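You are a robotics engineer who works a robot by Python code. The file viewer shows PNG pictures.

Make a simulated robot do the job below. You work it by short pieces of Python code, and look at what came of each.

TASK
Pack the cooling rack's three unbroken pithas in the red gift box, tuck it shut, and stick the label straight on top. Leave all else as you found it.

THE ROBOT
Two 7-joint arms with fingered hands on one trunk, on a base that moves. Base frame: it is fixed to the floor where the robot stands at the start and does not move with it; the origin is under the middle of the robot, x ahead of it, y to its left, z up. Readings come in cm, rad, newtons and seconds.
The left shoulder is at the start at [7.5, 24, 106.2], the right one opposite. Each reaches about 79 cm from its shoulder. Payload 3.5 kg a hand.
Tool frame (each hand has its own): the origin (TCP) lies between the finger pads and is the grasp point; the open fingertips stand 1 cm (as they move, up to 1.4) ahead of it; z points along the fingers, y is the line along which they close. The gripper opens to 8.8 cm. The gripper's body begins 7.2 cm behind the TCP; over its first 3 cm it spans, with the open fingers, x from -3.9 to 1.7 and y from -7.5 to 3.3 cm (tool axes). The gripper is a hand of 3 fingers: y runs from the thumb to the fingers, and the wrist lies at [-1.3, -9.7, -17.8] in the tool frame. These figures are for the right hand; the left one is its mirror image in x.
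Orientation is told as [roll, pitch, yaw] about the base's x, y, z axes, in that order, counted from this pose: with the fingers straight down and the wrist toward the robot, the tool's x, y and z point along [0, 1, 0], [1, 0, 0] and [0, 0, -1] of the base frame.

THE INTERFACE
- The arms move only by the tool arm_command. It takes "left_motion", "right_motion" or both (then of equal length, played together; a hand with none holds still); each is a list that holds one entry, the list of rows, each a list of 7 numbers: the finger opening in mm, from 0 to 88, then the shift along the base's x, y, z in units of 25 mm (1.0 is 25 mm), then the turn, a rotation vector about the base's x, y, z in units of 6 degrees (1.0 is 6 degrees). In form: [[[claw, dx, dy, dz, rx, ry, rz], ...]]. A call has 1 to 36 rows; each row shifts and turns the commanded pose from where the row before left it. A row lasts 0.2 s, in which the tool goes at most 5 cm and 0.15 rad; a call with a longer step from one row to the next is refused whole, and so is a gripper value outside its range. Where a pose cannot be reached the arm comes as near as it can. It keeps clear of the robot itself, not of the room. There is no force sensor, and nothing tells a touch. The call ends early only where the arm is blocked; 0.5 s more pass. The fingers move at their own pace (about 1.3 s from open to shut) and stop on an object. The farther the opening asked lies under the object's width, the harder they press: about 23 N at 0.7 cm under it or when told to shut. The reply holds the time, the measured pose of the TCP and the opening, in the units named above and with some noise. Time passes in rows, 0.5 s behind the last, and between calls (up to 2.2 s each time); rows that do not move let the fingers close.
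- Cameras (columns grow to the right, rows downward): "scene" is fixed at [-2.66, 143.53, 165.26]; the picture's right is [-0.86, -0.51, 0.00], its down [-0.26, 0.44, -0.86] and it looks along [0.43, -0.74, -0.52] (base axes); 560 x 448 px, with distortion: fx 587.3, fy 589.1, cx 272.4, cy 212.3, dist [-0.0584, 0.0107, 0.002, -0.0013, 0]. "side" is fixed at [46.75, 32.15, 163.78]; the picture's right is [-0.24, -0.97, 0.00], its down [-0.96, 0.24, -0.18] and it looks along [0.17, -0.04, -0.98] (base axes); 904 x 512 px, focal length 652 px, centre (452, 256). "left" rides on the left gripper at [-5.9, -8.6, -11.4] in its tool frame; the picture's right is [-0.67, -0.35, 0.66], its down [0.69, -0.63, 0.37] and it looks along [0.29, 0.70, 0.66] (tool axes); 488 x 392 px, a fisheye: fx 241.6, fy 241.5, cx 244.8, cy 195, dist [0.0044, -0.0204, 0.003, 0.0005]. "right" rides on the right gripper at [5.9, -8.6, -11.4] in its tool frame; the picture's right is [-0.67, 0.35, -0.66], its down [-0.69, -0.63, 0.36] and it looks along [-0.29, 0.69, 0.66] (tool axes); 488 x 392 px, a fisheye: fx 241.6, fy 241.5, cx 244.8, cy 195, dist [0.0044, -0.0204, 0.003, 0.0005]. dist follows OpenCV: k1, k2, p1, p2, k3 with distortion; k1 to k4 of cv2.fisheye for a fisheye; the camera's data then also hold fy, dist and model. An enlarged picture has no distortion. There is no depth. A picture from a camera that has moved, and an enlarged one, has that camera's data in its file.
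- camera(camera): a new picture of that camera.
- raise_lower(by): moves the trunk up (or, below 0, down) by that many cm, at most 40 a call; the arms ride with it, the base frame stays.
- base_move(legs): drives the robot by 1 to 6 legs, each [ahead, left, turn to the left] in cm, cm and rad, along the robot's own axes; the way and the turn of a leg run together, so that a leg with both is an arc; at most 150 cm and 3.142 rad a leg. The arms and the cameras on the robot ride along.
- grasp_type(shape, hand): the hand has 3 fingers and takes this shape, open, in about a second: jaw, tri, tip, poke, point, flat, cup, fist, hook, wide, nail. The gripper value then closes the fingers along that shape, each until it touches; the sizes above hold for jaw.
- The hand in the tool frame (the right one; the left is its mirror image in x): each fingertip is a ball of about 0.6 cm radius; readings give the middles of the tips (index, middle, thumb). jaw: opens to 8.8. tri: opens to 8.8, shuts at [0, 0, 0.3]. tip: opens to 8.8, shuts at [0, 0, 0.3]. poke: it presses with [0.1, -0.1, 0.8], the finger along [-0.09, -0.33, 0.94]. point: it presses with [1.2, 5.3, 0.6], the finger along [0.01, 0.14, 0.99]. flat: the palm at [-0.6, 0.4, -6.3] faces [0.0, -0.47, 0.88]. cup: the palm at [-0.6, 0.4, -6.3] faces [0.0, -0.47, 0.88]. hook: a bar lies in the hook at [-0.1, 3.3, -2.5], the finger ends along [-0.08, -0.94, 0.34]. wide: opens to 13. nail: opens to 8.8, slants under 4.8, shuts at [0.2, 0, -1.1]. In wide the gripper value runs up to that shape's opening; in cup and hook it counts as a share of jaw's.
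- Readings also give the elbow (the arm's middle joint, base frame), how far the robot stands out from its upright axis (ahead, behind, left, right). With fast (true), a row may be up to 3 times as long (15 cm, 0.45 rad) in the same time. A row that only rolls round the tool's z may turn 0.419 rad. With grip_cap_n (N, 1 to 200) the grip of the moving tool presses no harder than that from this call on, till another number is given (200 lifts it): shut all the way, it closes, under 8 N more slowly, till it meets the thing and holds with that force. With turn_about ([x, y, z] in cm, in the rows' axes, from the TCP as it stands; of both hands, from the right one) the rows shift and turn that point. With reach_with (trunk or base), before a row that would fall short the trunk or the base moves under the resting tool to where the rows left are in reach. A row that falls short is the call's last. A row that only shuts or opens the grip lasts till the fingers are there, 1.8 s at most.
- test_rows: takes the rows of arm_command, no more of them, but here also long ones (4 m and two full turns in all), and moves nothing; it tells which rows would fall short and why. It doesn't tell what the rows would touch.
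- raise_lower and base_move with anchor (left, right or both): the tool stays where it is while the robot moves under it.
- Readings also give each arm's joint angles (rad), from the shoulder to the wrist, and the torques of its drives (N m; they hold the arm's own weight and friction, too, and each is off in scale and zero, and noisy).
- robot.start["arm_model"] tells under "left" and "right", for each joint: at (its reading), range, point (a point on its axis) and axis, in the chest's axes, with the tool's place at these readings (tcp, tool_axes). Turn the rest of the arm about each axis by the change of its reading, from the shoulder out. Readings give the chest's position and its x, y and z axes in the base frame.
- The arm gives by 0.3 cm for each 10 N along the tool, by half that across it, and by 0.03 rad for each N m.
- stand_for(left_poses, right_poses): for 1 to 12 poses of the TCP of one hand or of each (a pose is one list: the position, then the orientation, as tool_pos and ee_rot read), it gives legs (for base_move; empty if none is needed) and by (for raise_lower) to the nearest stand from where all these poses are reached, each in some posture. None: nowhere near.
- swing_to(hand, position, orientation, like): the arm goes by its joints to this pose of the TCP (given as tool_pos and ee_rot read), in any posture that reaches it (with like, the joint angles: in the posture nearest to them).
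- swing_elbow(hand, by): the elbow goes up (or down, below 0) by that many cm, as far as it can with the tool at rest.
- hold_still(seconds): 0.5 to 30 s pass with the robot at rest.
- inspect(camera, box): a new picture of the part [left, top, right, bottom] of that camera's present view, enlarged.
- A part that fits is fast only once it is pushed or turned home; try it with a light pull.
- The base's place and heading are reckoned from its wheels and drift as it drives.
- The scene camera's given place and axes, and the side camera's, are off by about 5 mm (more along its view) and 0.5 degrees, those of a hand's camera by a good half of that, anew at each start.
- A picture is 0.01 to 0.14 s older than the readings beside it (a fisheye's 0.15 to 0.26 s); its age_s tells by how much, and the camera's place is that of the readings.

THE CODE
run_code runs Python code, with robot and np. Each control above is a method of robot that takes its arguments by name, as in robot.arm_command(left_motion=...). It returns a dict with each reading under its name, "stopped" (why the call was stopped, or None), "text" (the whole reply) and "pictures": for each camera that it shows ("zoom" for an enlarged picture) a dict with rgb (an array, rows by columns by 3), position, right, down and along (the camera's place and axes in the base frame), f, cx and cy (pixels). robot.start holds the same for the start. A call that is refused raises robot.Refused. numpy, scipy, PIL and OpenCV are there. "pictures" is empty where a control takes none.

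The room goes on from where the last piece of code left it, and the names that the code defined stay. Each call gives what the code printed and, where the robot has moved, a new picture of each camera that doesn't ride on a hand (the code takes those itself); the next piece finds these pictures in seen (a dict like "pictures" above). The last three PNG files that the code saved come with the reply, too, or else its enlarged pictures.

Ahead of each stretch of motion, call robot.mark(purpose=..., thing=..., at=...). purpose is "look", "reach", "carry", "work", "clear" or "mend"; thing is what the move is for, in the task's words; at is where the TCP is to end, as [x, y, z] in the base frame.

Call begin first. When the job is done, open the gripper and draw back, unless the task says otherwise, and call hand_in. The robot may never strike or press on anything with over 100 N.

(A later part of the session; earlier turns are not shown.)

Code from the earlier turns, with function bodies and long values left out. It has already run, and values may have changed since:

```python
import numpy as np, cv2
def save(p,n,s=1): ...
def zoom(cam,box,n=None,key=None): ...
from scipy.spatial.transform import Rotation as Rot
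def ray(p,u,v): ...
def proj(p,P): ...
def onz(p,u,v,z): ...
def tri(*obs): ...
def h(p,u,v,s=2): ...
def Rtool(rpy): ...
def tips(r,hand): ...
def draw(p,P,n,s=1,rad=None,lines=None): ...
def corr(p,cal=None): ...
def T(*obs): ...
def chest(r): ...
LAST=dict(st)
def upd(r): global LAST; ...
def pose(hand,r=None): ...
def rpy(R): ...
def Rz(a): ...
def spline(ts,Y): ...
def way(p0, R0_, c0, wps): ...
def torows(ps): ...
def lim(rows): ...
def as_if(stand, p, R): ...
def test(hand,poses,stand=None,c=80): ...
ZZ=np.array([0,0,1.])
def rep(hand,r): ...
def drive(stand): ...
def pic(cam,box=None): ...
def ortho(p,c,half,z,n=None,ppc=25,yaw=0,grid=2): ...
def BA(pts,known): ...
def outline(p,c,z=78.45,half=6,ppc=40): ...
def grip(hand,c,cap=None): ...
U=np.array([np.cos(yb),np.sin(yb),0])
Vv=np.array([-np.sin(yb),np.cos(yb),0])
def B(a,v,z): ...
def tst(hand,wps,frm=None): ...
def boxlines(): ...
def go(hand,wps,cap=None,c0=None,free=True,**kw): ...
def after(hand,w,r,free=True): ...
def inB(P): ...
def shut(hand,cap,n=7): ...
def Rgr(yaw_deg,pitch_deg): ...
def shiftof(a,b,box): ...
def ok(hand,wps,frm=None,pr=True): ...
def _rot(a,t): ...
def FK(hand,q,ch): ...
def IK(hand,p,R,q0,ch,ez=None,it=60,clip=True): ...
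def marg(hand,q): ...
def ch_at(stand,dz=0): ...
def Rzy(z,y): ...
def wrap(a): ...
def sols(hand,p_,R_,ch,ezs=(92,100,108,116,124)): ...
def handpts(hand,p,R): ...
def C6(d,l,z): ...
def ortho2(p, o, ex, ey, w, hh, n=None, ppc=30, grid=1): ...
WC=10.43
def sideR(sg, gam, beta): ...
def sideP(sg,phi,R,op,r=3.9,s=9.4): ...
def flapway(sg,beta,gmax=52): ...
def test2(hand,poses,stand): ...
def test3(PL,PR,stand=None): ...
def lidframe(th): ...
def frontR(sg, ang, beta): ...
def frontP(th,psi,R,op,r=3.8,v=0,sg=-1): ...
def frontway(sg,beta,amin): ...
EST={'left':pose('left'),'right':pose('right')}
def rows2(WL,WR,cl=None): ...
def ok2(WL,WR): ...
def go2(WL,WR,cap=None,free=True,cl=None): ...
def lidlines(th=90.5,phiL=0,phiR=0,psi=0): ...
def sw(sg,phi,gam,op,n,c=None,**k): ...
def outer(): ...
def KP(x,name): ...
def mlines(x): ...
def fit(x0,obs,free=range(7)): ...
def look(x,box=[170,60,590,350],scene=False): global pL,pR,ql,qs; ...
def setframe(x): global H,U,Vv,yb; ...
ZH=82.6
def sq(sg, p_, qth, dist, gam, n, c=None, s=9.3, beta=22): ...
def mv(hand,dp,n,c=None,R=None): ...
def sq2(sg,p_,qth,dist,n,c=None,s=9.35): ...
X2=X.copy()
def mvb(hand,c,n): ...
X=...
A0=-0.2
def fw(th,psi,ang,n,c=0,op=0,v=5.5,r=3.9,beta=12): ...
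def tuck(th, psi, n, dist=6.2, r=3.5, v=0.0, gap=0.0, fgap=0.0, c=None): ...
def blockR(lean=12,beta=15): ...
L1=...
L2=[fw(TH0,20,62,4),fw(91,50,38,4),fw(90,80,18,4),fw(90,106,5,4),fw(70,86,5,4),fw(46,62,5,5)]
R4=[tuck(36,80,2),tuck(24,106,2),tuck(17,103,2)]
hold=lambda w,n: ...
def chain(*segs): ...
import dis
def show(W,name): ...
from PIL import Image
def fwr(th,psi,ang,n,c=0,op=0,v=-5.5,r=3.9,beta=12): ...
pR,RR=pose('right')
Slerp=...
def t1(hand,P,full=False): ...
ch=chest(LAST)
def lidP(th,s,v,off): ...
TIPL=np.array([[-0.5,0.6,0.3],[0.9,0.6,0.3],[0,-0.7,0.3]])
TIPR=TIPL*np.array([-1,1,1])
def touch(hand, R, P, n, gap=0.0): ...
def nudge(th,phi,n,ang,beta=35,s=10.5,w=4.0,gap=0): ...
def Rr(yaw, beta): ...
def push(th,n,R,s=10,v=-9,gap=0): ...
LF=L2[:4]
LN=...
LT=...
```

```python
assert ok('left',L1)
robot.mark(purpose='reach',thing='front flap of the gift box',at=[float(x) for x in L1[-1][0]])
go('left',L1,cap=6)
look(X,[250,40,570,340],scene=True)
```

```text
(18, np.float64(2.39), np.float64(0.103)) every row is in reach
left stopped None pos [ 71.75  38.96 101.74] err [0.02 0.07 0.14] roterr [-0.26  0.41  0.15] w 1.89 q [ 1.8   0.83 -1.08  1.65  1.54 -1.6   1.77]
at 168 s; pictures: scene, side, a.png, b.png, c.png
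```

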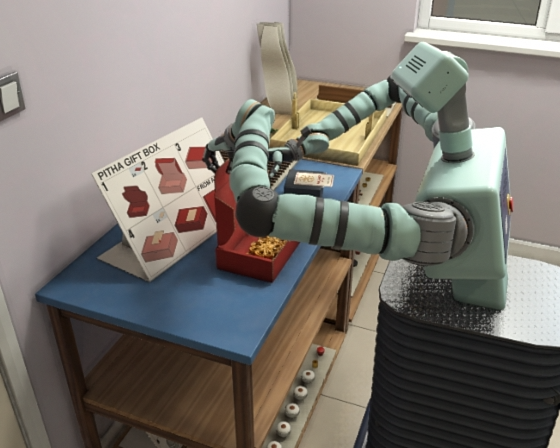

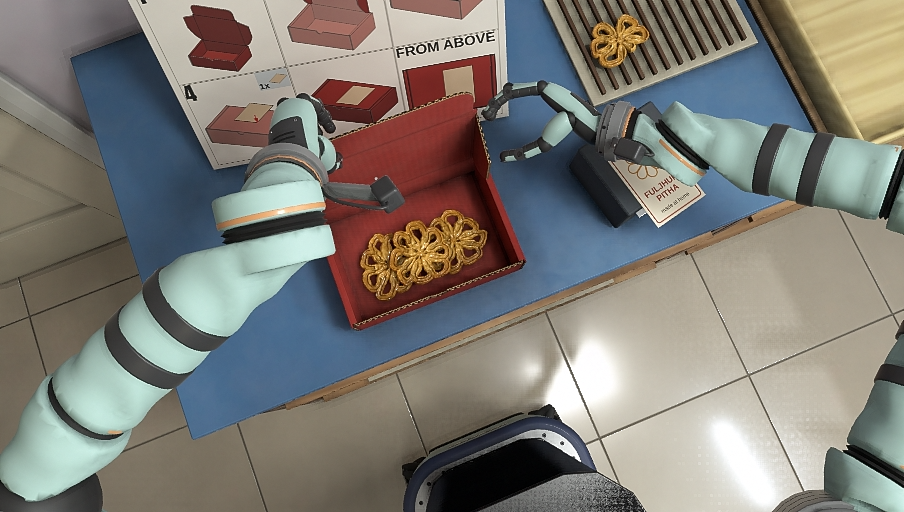

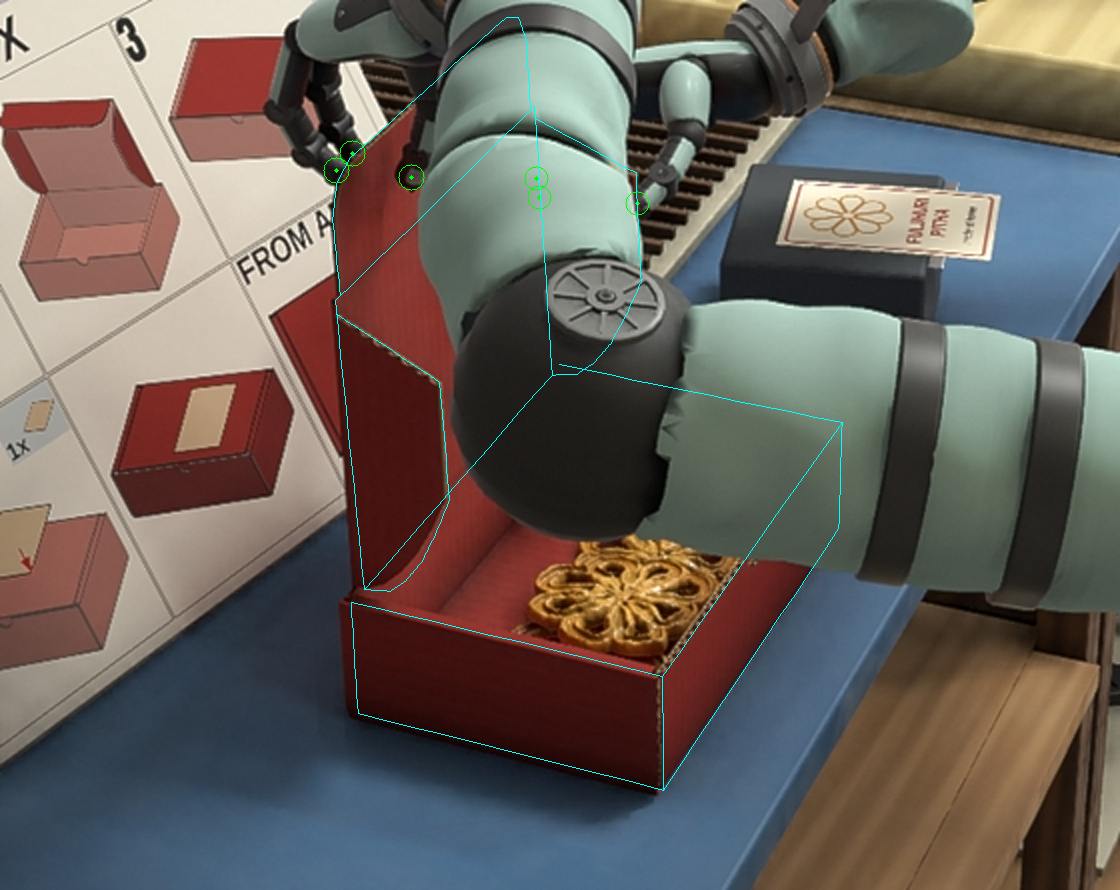

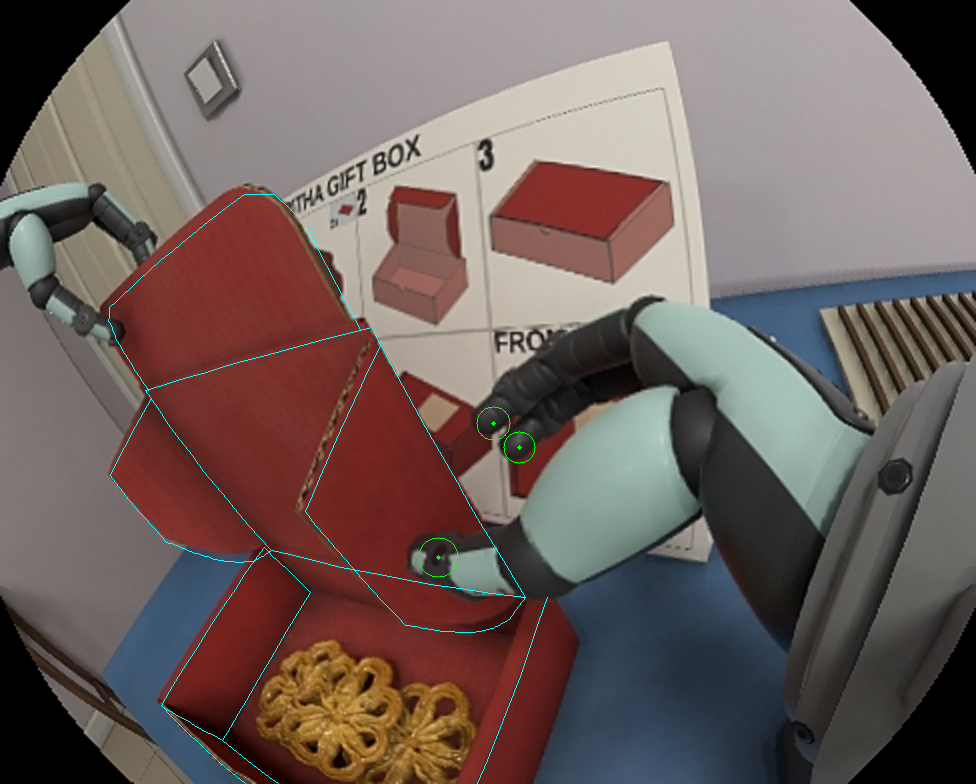

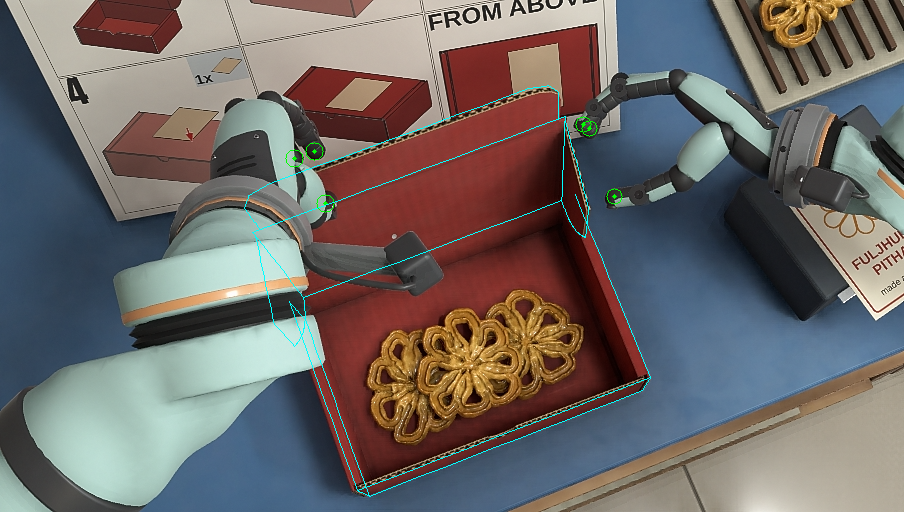

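```python
robot.mark(purpose='work',thing='fold the front flap of the gift box',at=[float(x) for x in LF[-1][0]])
go('left',[fw(92,0,96,3)],cap=6)
shut('left',6,n=4)
assert ok('left',LF[:2])
go('left',LF[:2])
X2=np.array(X,float);X2[6]=50
look(X2,[250,40,570,340],scene=True)
```

```text
left stopped None pos [ 71.78  38.96 101.79] err [-0.02  0.06  0.04] roterr [ 0.16 -0.14  0.1 ] w 0.0 q [ 1.85  0.77 -1.08  1.45  1.8  -1.69  1.67]
shut 169.7 None 0.0 [[-0.42, 0.14, 0.36], [0.95, 0.28, 0.34], [0.02, -0.89, 0.3]] [71.85, 38.84, 101.84]
(8, np.float64(0.8), np.float64(0.196)) every row is in reach
Traceback (most recent call last):
  File "code94", line 5, in <module>
    go('left',LF[:2])
    ~~^^^^^^^^^^^^^^^
  File "code25", line 4, in go
    rows=torows(way(*EST[hand],c0 if c0 is not None else CL[hand],wps)); n,a,b=lim(rows); assert n<=36 and a<5 and b<.15,(n,a,b)
                                                                                                 ^^^^^^^^^^^^^^^^^^^^^^^
AssertionError: (8, np.float64(0.8), np.float64(0.196))
at 170 s; pictures: scene, side
```

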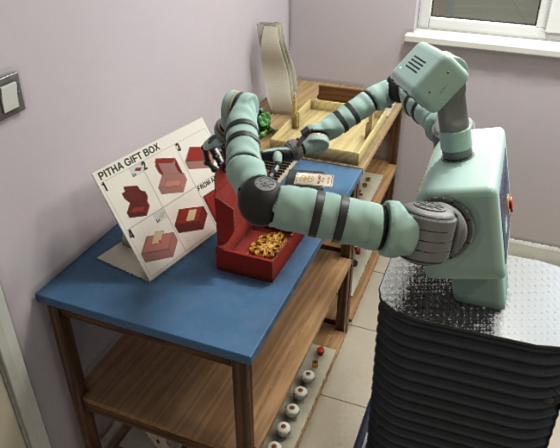

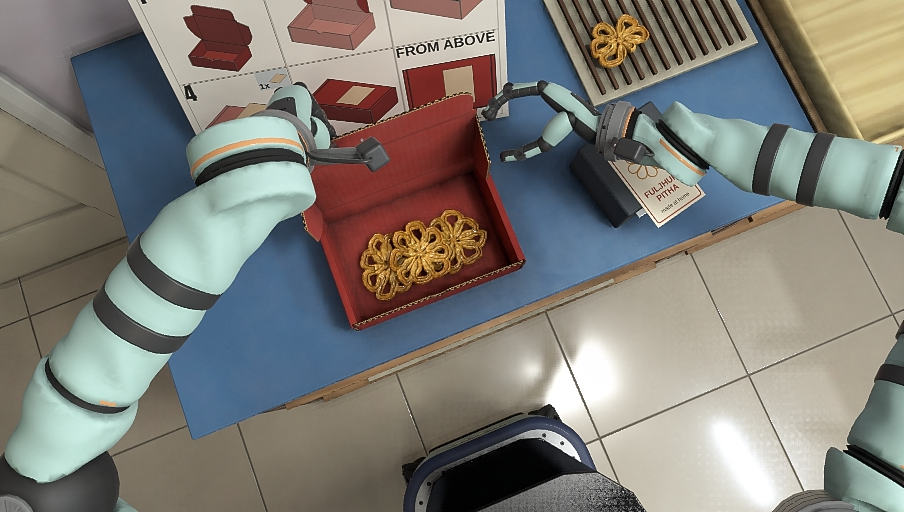

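```python
W=[(LF[0][0],LF[0][1],0,6),LF[1]]
assert ok('left',W)
go('left',W)
X2=np.array(X,float);X2[6]=50
look(X2,[250,40,570,340],scene=True)
```

```text
(10, np.float64(0.81), np.float64(0.138)) every row is in reach
left stopped None pos [ 67.96  38.47 100.62] err [-0.23  0.03  0.41] roterr [-0.1  -0.21 -0.04] w 0.0 q [ 1.52  0.87 -1.22  2.17  0.42 -1.73  2.23]
at 172 s; pictures: scene, side, a.png, b.png, c.png
```

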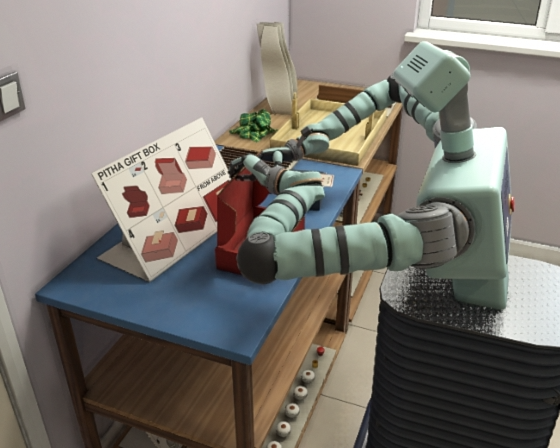

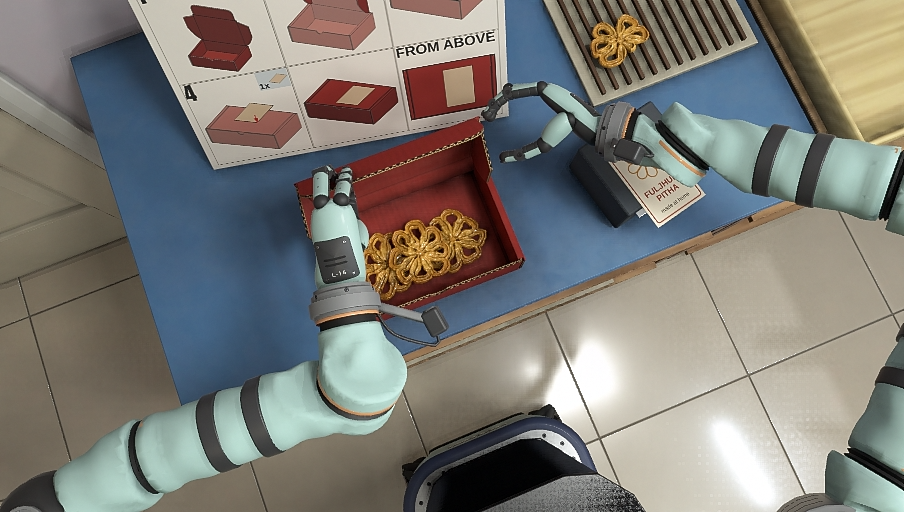

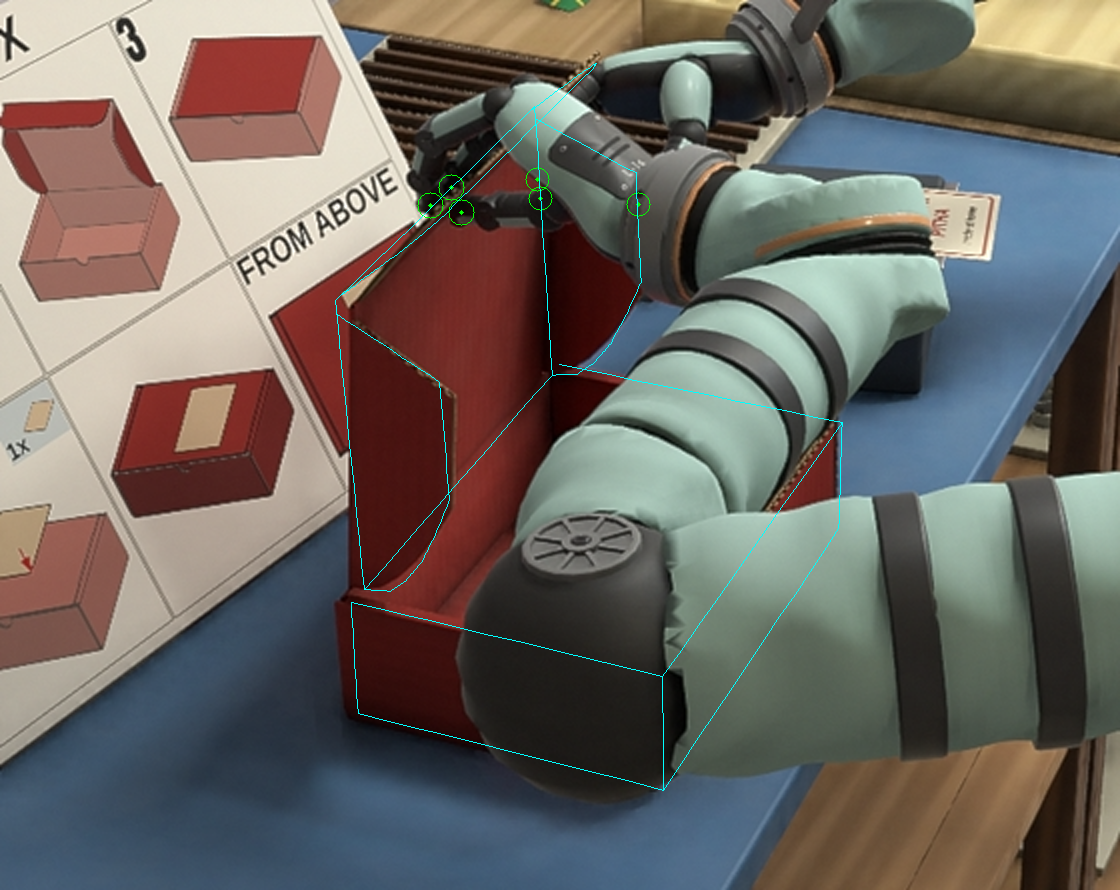

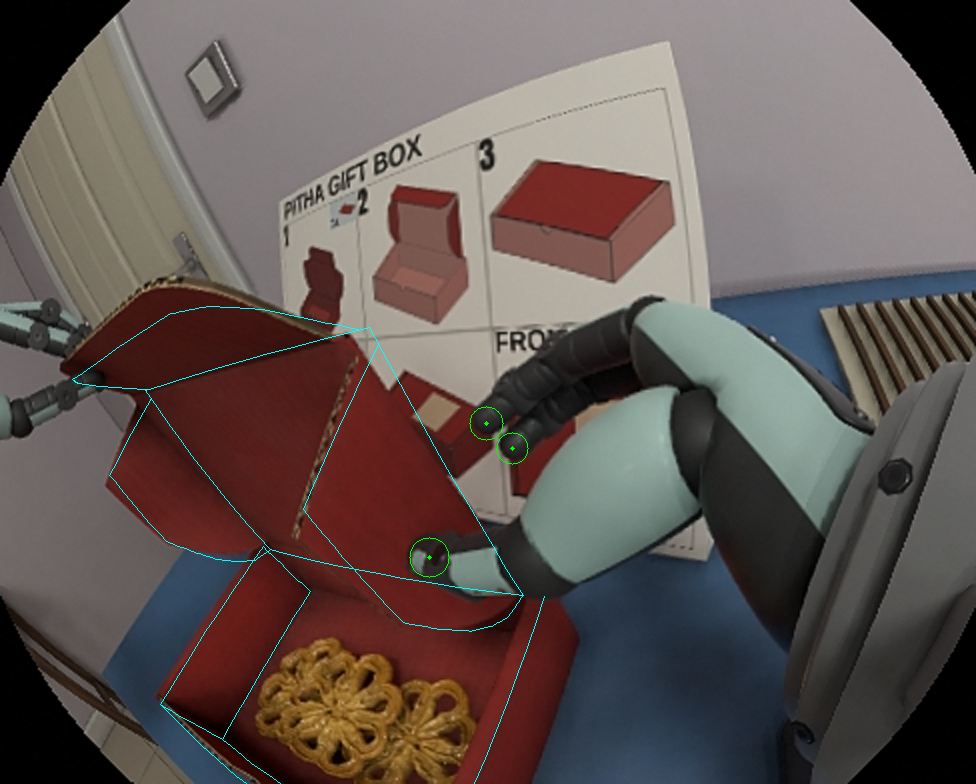

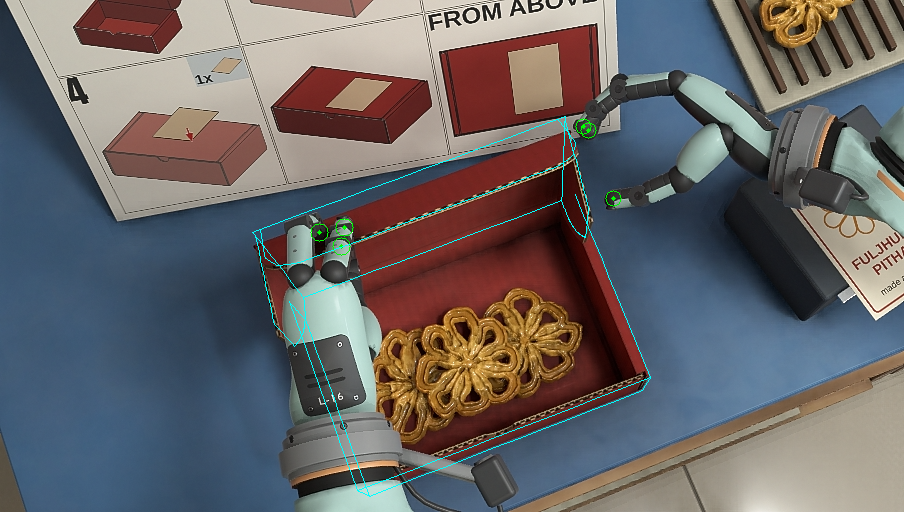

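```python
r=robot.camera(camera='left')
print({k:r[k] for k in r if k.startswith('left_') or k.startswith('chest') or k=='t'})
print(EST['left'][0], LAST['left_joint torques'])
print(inB(tips(LAST,'left')[0]),inB(tips(LAST,'left')[1]),inB(tips(LAST,'left')[2]))
X3=fit(X2,[((ql,254,246),('lid',14.85,10.6)),((ql,566,128),('lid',14.85,-10.6)),((qs,338,305/1),('lid',14.85,10.6))][:2],free=[3])
Image.fromarray(r['pictures']['left']['rgb']).resize((976,784)).save('a.png')
```

```text
{}
[ 68.11  38.45 100.35] [7.51, 1.53, 1.65, 0.16, 1.08, 0.72, -0.07]
[  2.42   4.85 100.84] [  2.12   6.35 100.64] [  3.15   5.45 100.03]
fit hinge [71.6  33.46] yaw 7.3 lid,L,R,front [88.8 79.3 94.7 50. ] res [0.05 0.42]
at 172 s; pictures: a.png
```

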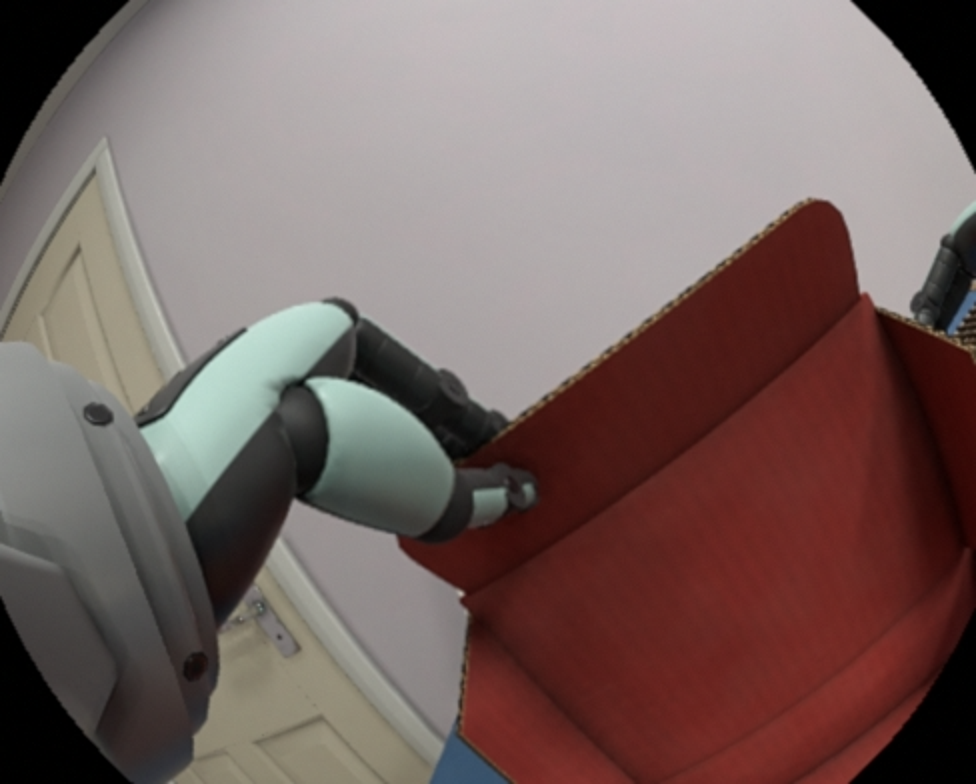

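```python
EST['left']=(LF[1][0],LF[1][1])
W=[fw(92,80,18,5),fw(92,106,4,4)]
assert ok('left',W)
go('left',W)
print(LAST['left_joint torques'],[inB(t) for t in tips(LAST,'left')])
X2=np.array(X,float);X2[6]=106
look(X2,[250,40,570,340],scene=True)
```

```text
(9, np.float64(0.62), np.float64(0.092)) every row is in reach
left stopped None pos [67.11 38.26 96.78] err [-0.18 -0.06  0.28] roterr [-0.01 -0.18 -0.14] w 0.0 q [ 1.36  0.75 -1.52  1.95 -0.45 -1.86  2.54]
[8.7, 1.95, 2.8, 1.4, 0.66, 0.68, 0.07] [array([ 3.5 ,  4.75, 97.27]), array([ 3.25,  6.14, 97.31]), array([ 3.62,  5.21, 96.23])]
at 174 s; pictures: scene, side, a.png, b.png, c.png
```

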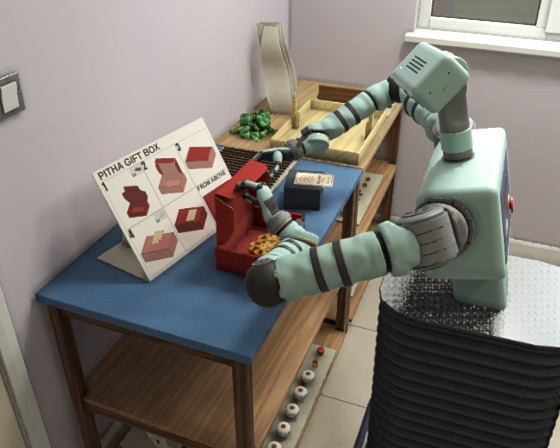

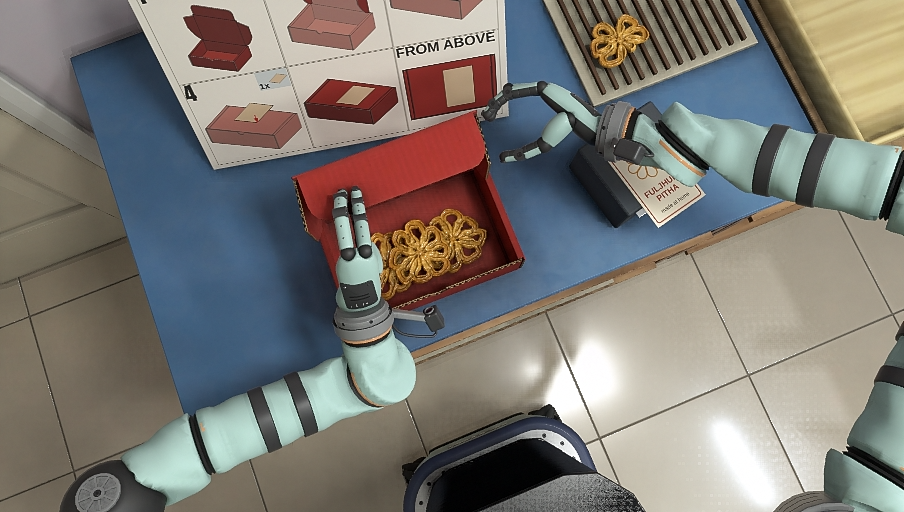

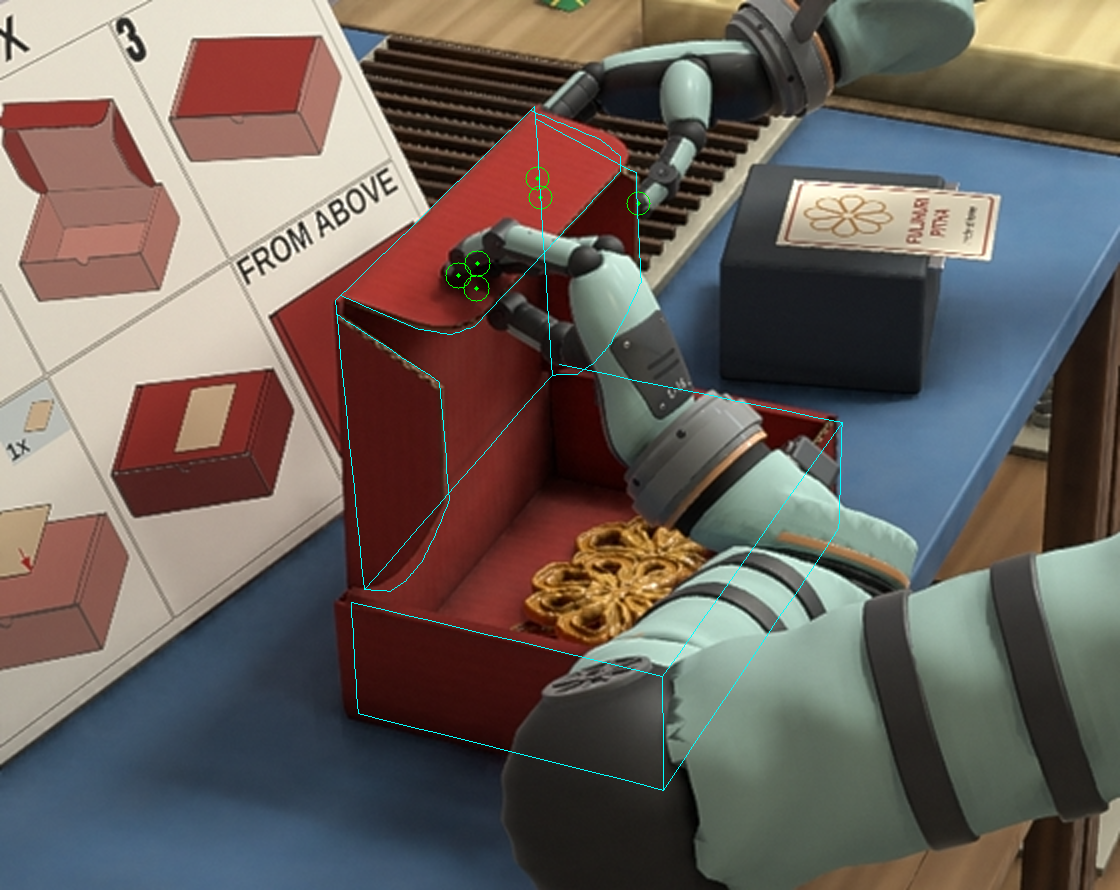

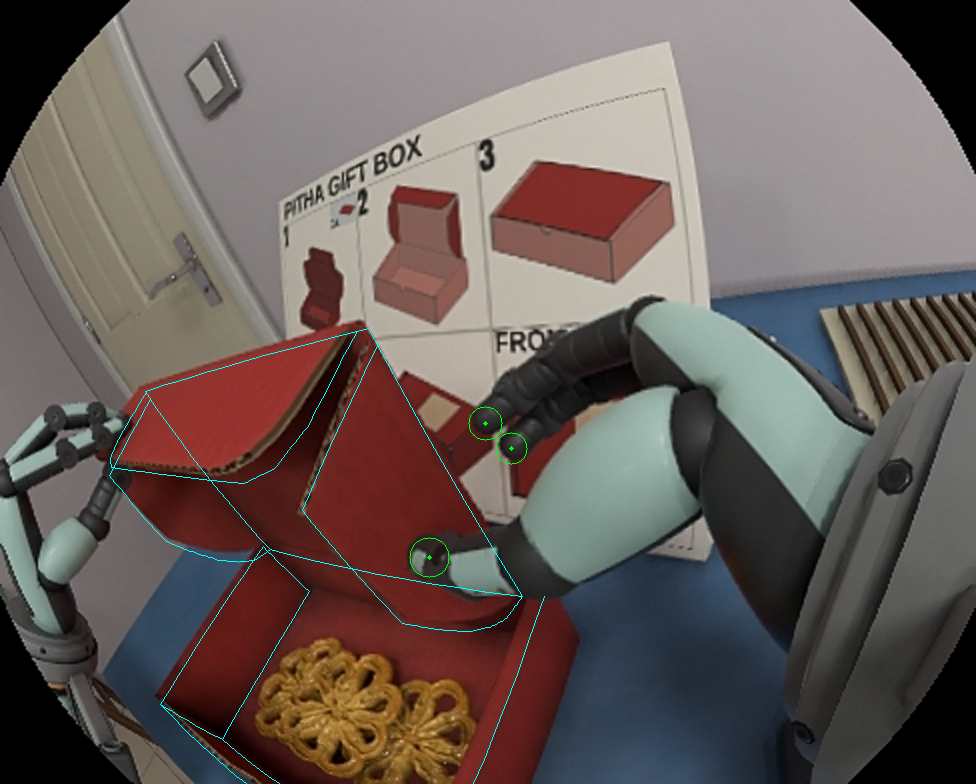

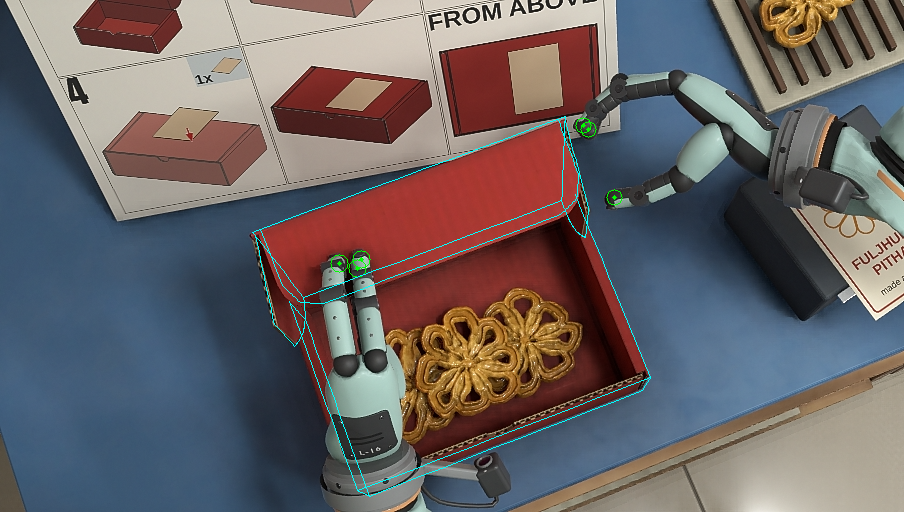

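```python
EST['left']=(W[-1][0],W[-1][1])
WL=[(B(4.7,5.5,99.4),frontR(1,8,13),46,4),(B(8.2,8.5,98.6),frontR(1,14,20),40,3),(B(8,14,95),frontR(1,24,30),10,3),nudge(92,80,3,30,gap=0.7)]
WR=[(EST['right'][0]+0.3*U,EST['right'][1],40,3),(B(-1.6,-13.0,92.6),Rr(15,27),10,4),(B(-2.9,-11.8,92.8),Rr(27,31),0,3),push(92,3,Rr(32,32),gap=0.7)]
assert ok2(WL,WR)
robot.mark(purpose='reach',thing='left side flap and back of the lid',at=[float(x) for x in WL[-1][0]])
go2(WL,WR,cap=6)
X2=np.array(X,float);X2[6]=47
look(X2,[250,40,570,340],scene=True)
```

```text
(13, np.float64(2.78), np.float64(0.092)) (13, np.float64(1.29), np.float64(0.096)) every row is in reach
left stopped None pos [66.78 46.05 92.85] err [0.21 0.02 0.17] roterr [ 0.17 -0.2   0.07] w 0.38 q [ 1.25  1.19 -1.4   2.09 -0.64 -1.06  2.79]
right stopped None pos [75.36 24.99 92.61] err [-0.05 -0.04 -0.09] roterr [ 0.04  0.47 -0.14] w 0.0 q [ 1.93  0.9  -2.17  1.05 -2.37 -1.15 -0.36]
at 178 s; pictures: scene, side, a.png, b.png, c.png
```

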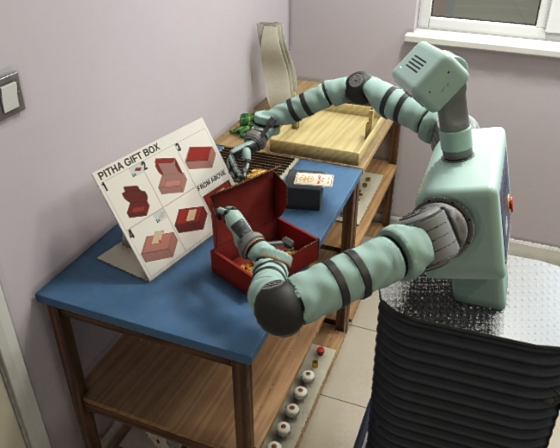

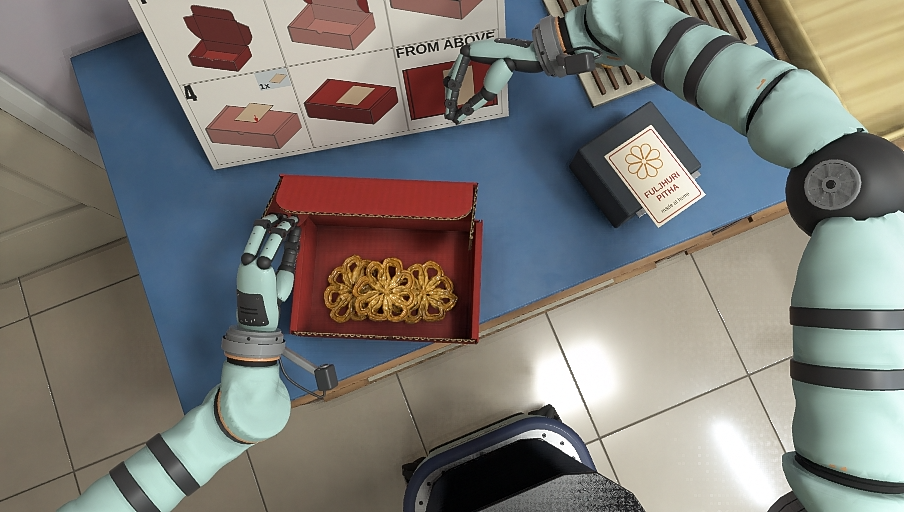

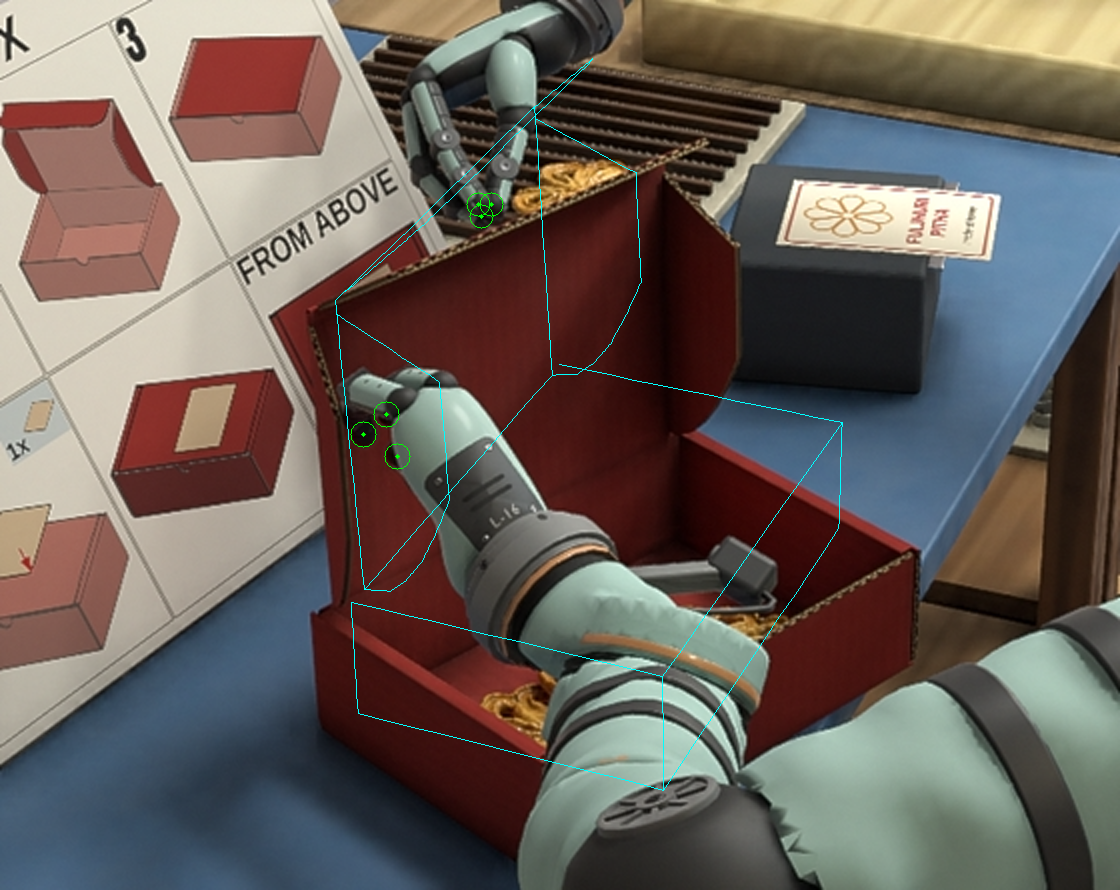

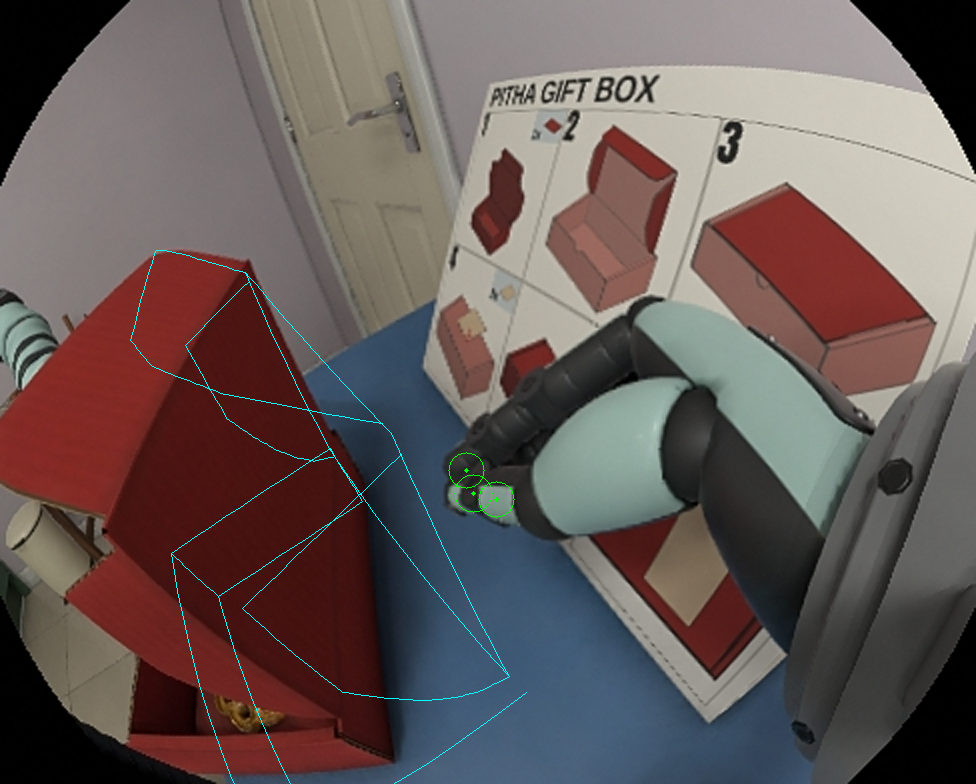

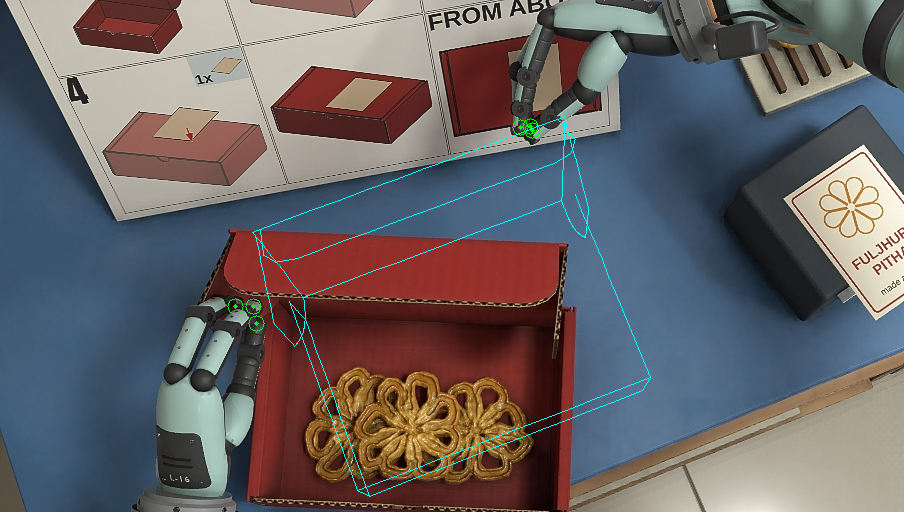

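```python
qa=pic('side',[230,150,520,370]); qb=pic('scene',[190,150,340,310]); pL=pic('left'); pR=pic('right')
Image.fromarray(qa['rgb']).save('a.png');Image.fromarray(qb['rgb']).resize((qb['rgb'].shape[1]*2,qb['rgb'].shape[0]*2),Image.LANCZOS).save('b.png');Image.fromarray(pL['rgb']).resize((976,784),Image.LANCZOS).save('c.png')
print(qa['rgb'].shape,qb['rgb'].shape)
```

```text
(512, 904, 3) (445, 560, 3)
at 178 s; pictures: a.png, b.png, c.png
```

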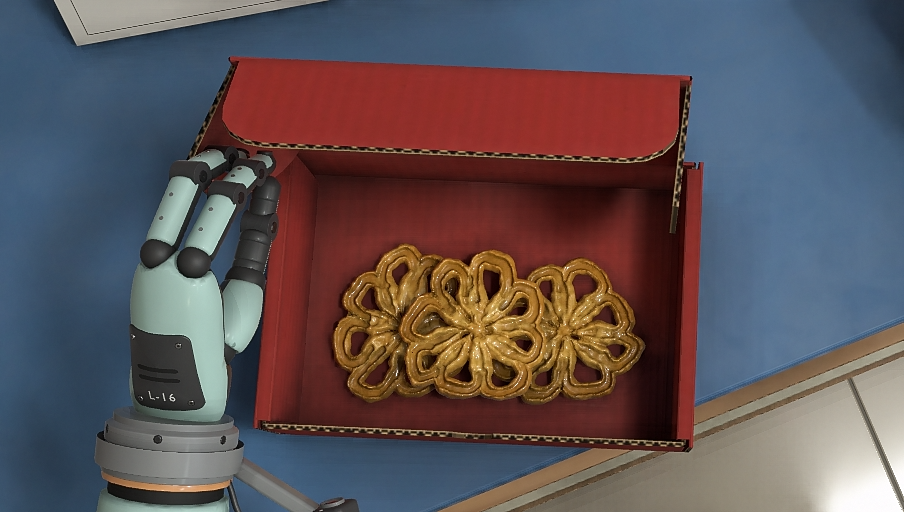

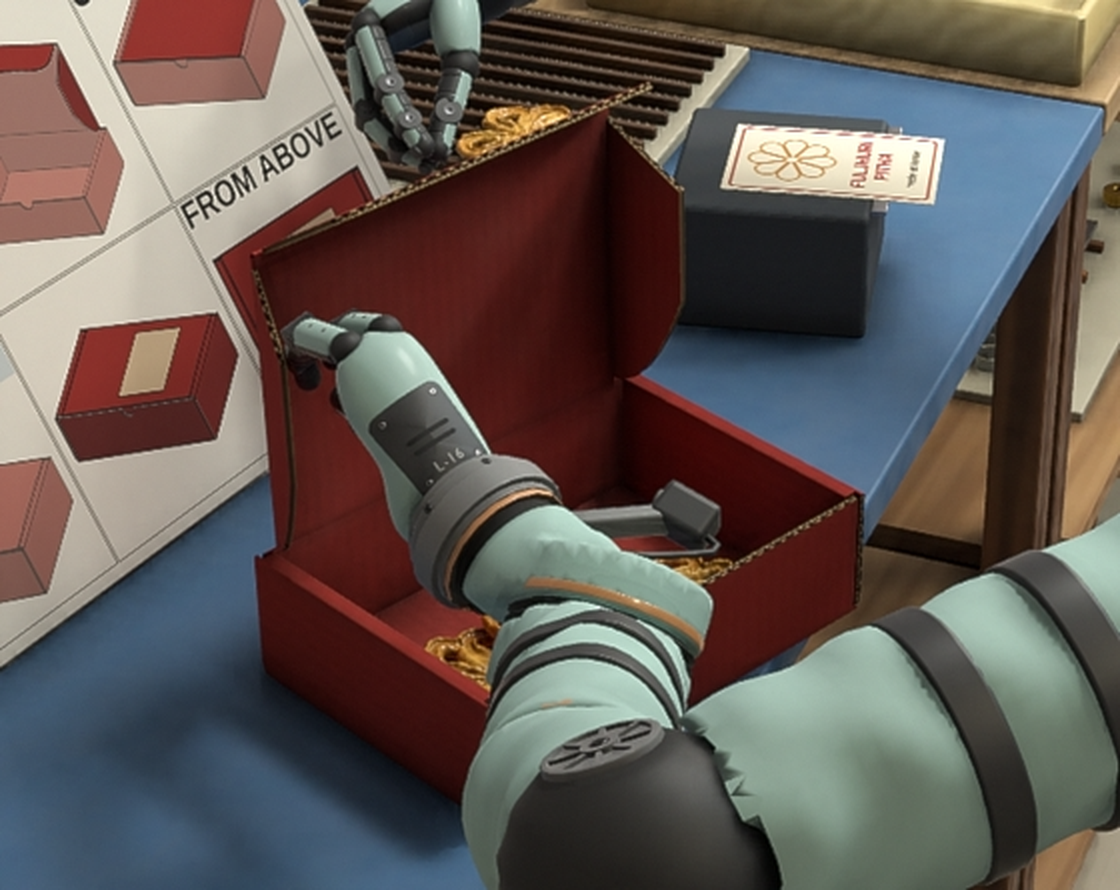

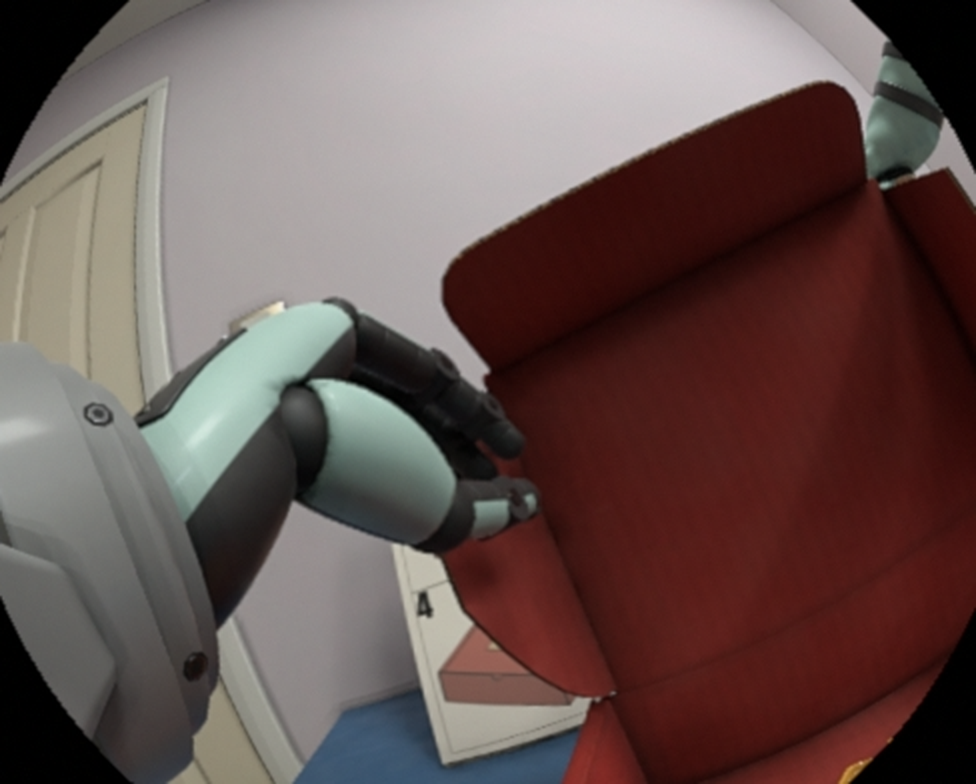

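```python
obs=[((qa,254,428),('box',15.1,11.55,0)),((qa,693,448),('box',15.1,-11.55,0)),((qa,703,163),('box',-0.25,-11.55,0)),
 ((qa,231,59),('lid',14.85,10.6)),((qa,691,78),('lid',14.85,-10.6)),
 ((qb,256/2,559/2),('box',-0.25,11.55,0)),((qb,863/2,494/2),('box',15.1,-11.55,0)),((qb,252/2,256/2),('lid',14.85,10.6)),
 ((qa,191,155),('flap',1,5.37,13.3)),((qa,679,192),('flap',-1,5.37,13.3)),((qb,683/2,190/2),('flap',-1,5.37,13.3)),
 ((qa,450,151),('front',5.65,0))]
X0=np.array([66.5,37.5,np.radians(-16),90,65,92,47.])
try:
    Xn=fit(X0,obs)
except Exception as e:
    print(e)
print(KP(Xn,('box',7.4,0,0)), KP(np.array([71.16,36.14,np.radians(8.1),90,0,0,0]),('box',7.4,0,0)))
for k in [('box',15.1,11.55,0),('box',15.1,-11.55,0),('box',-.25,11.55,0),('box',-.25,-11.55,0)]: print(k,KP(Xn,k))
look(Xn,[230,120,550,390],scene=True)
```

```text
fit hinge [67.51 35.32] yaw -16.5 lid,L,R,front [93.3 69.1 93.6 60.1] res [0.24 0.11 0.11 0.12 0.18 0.25 0.02 0.07 0.72 0.31 1.06 0.15]
[60.41 37.42 82.6 ] [63.83 35.1  82.6 ]
('box', 15.1, 11.55, 0) [56.32 50.69 82.6 ]
('box', 15.1, -11.55, 0) [49.74 28.54 82.6 ]
('box', -0.25, 11.55, 0) [71.03 46.32 82.6 ]
('box', -0.25, -11.55, 0) [64.46 24.18 82.6 ]
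at 178 s; pictures: a.png, b.png, c.png
```

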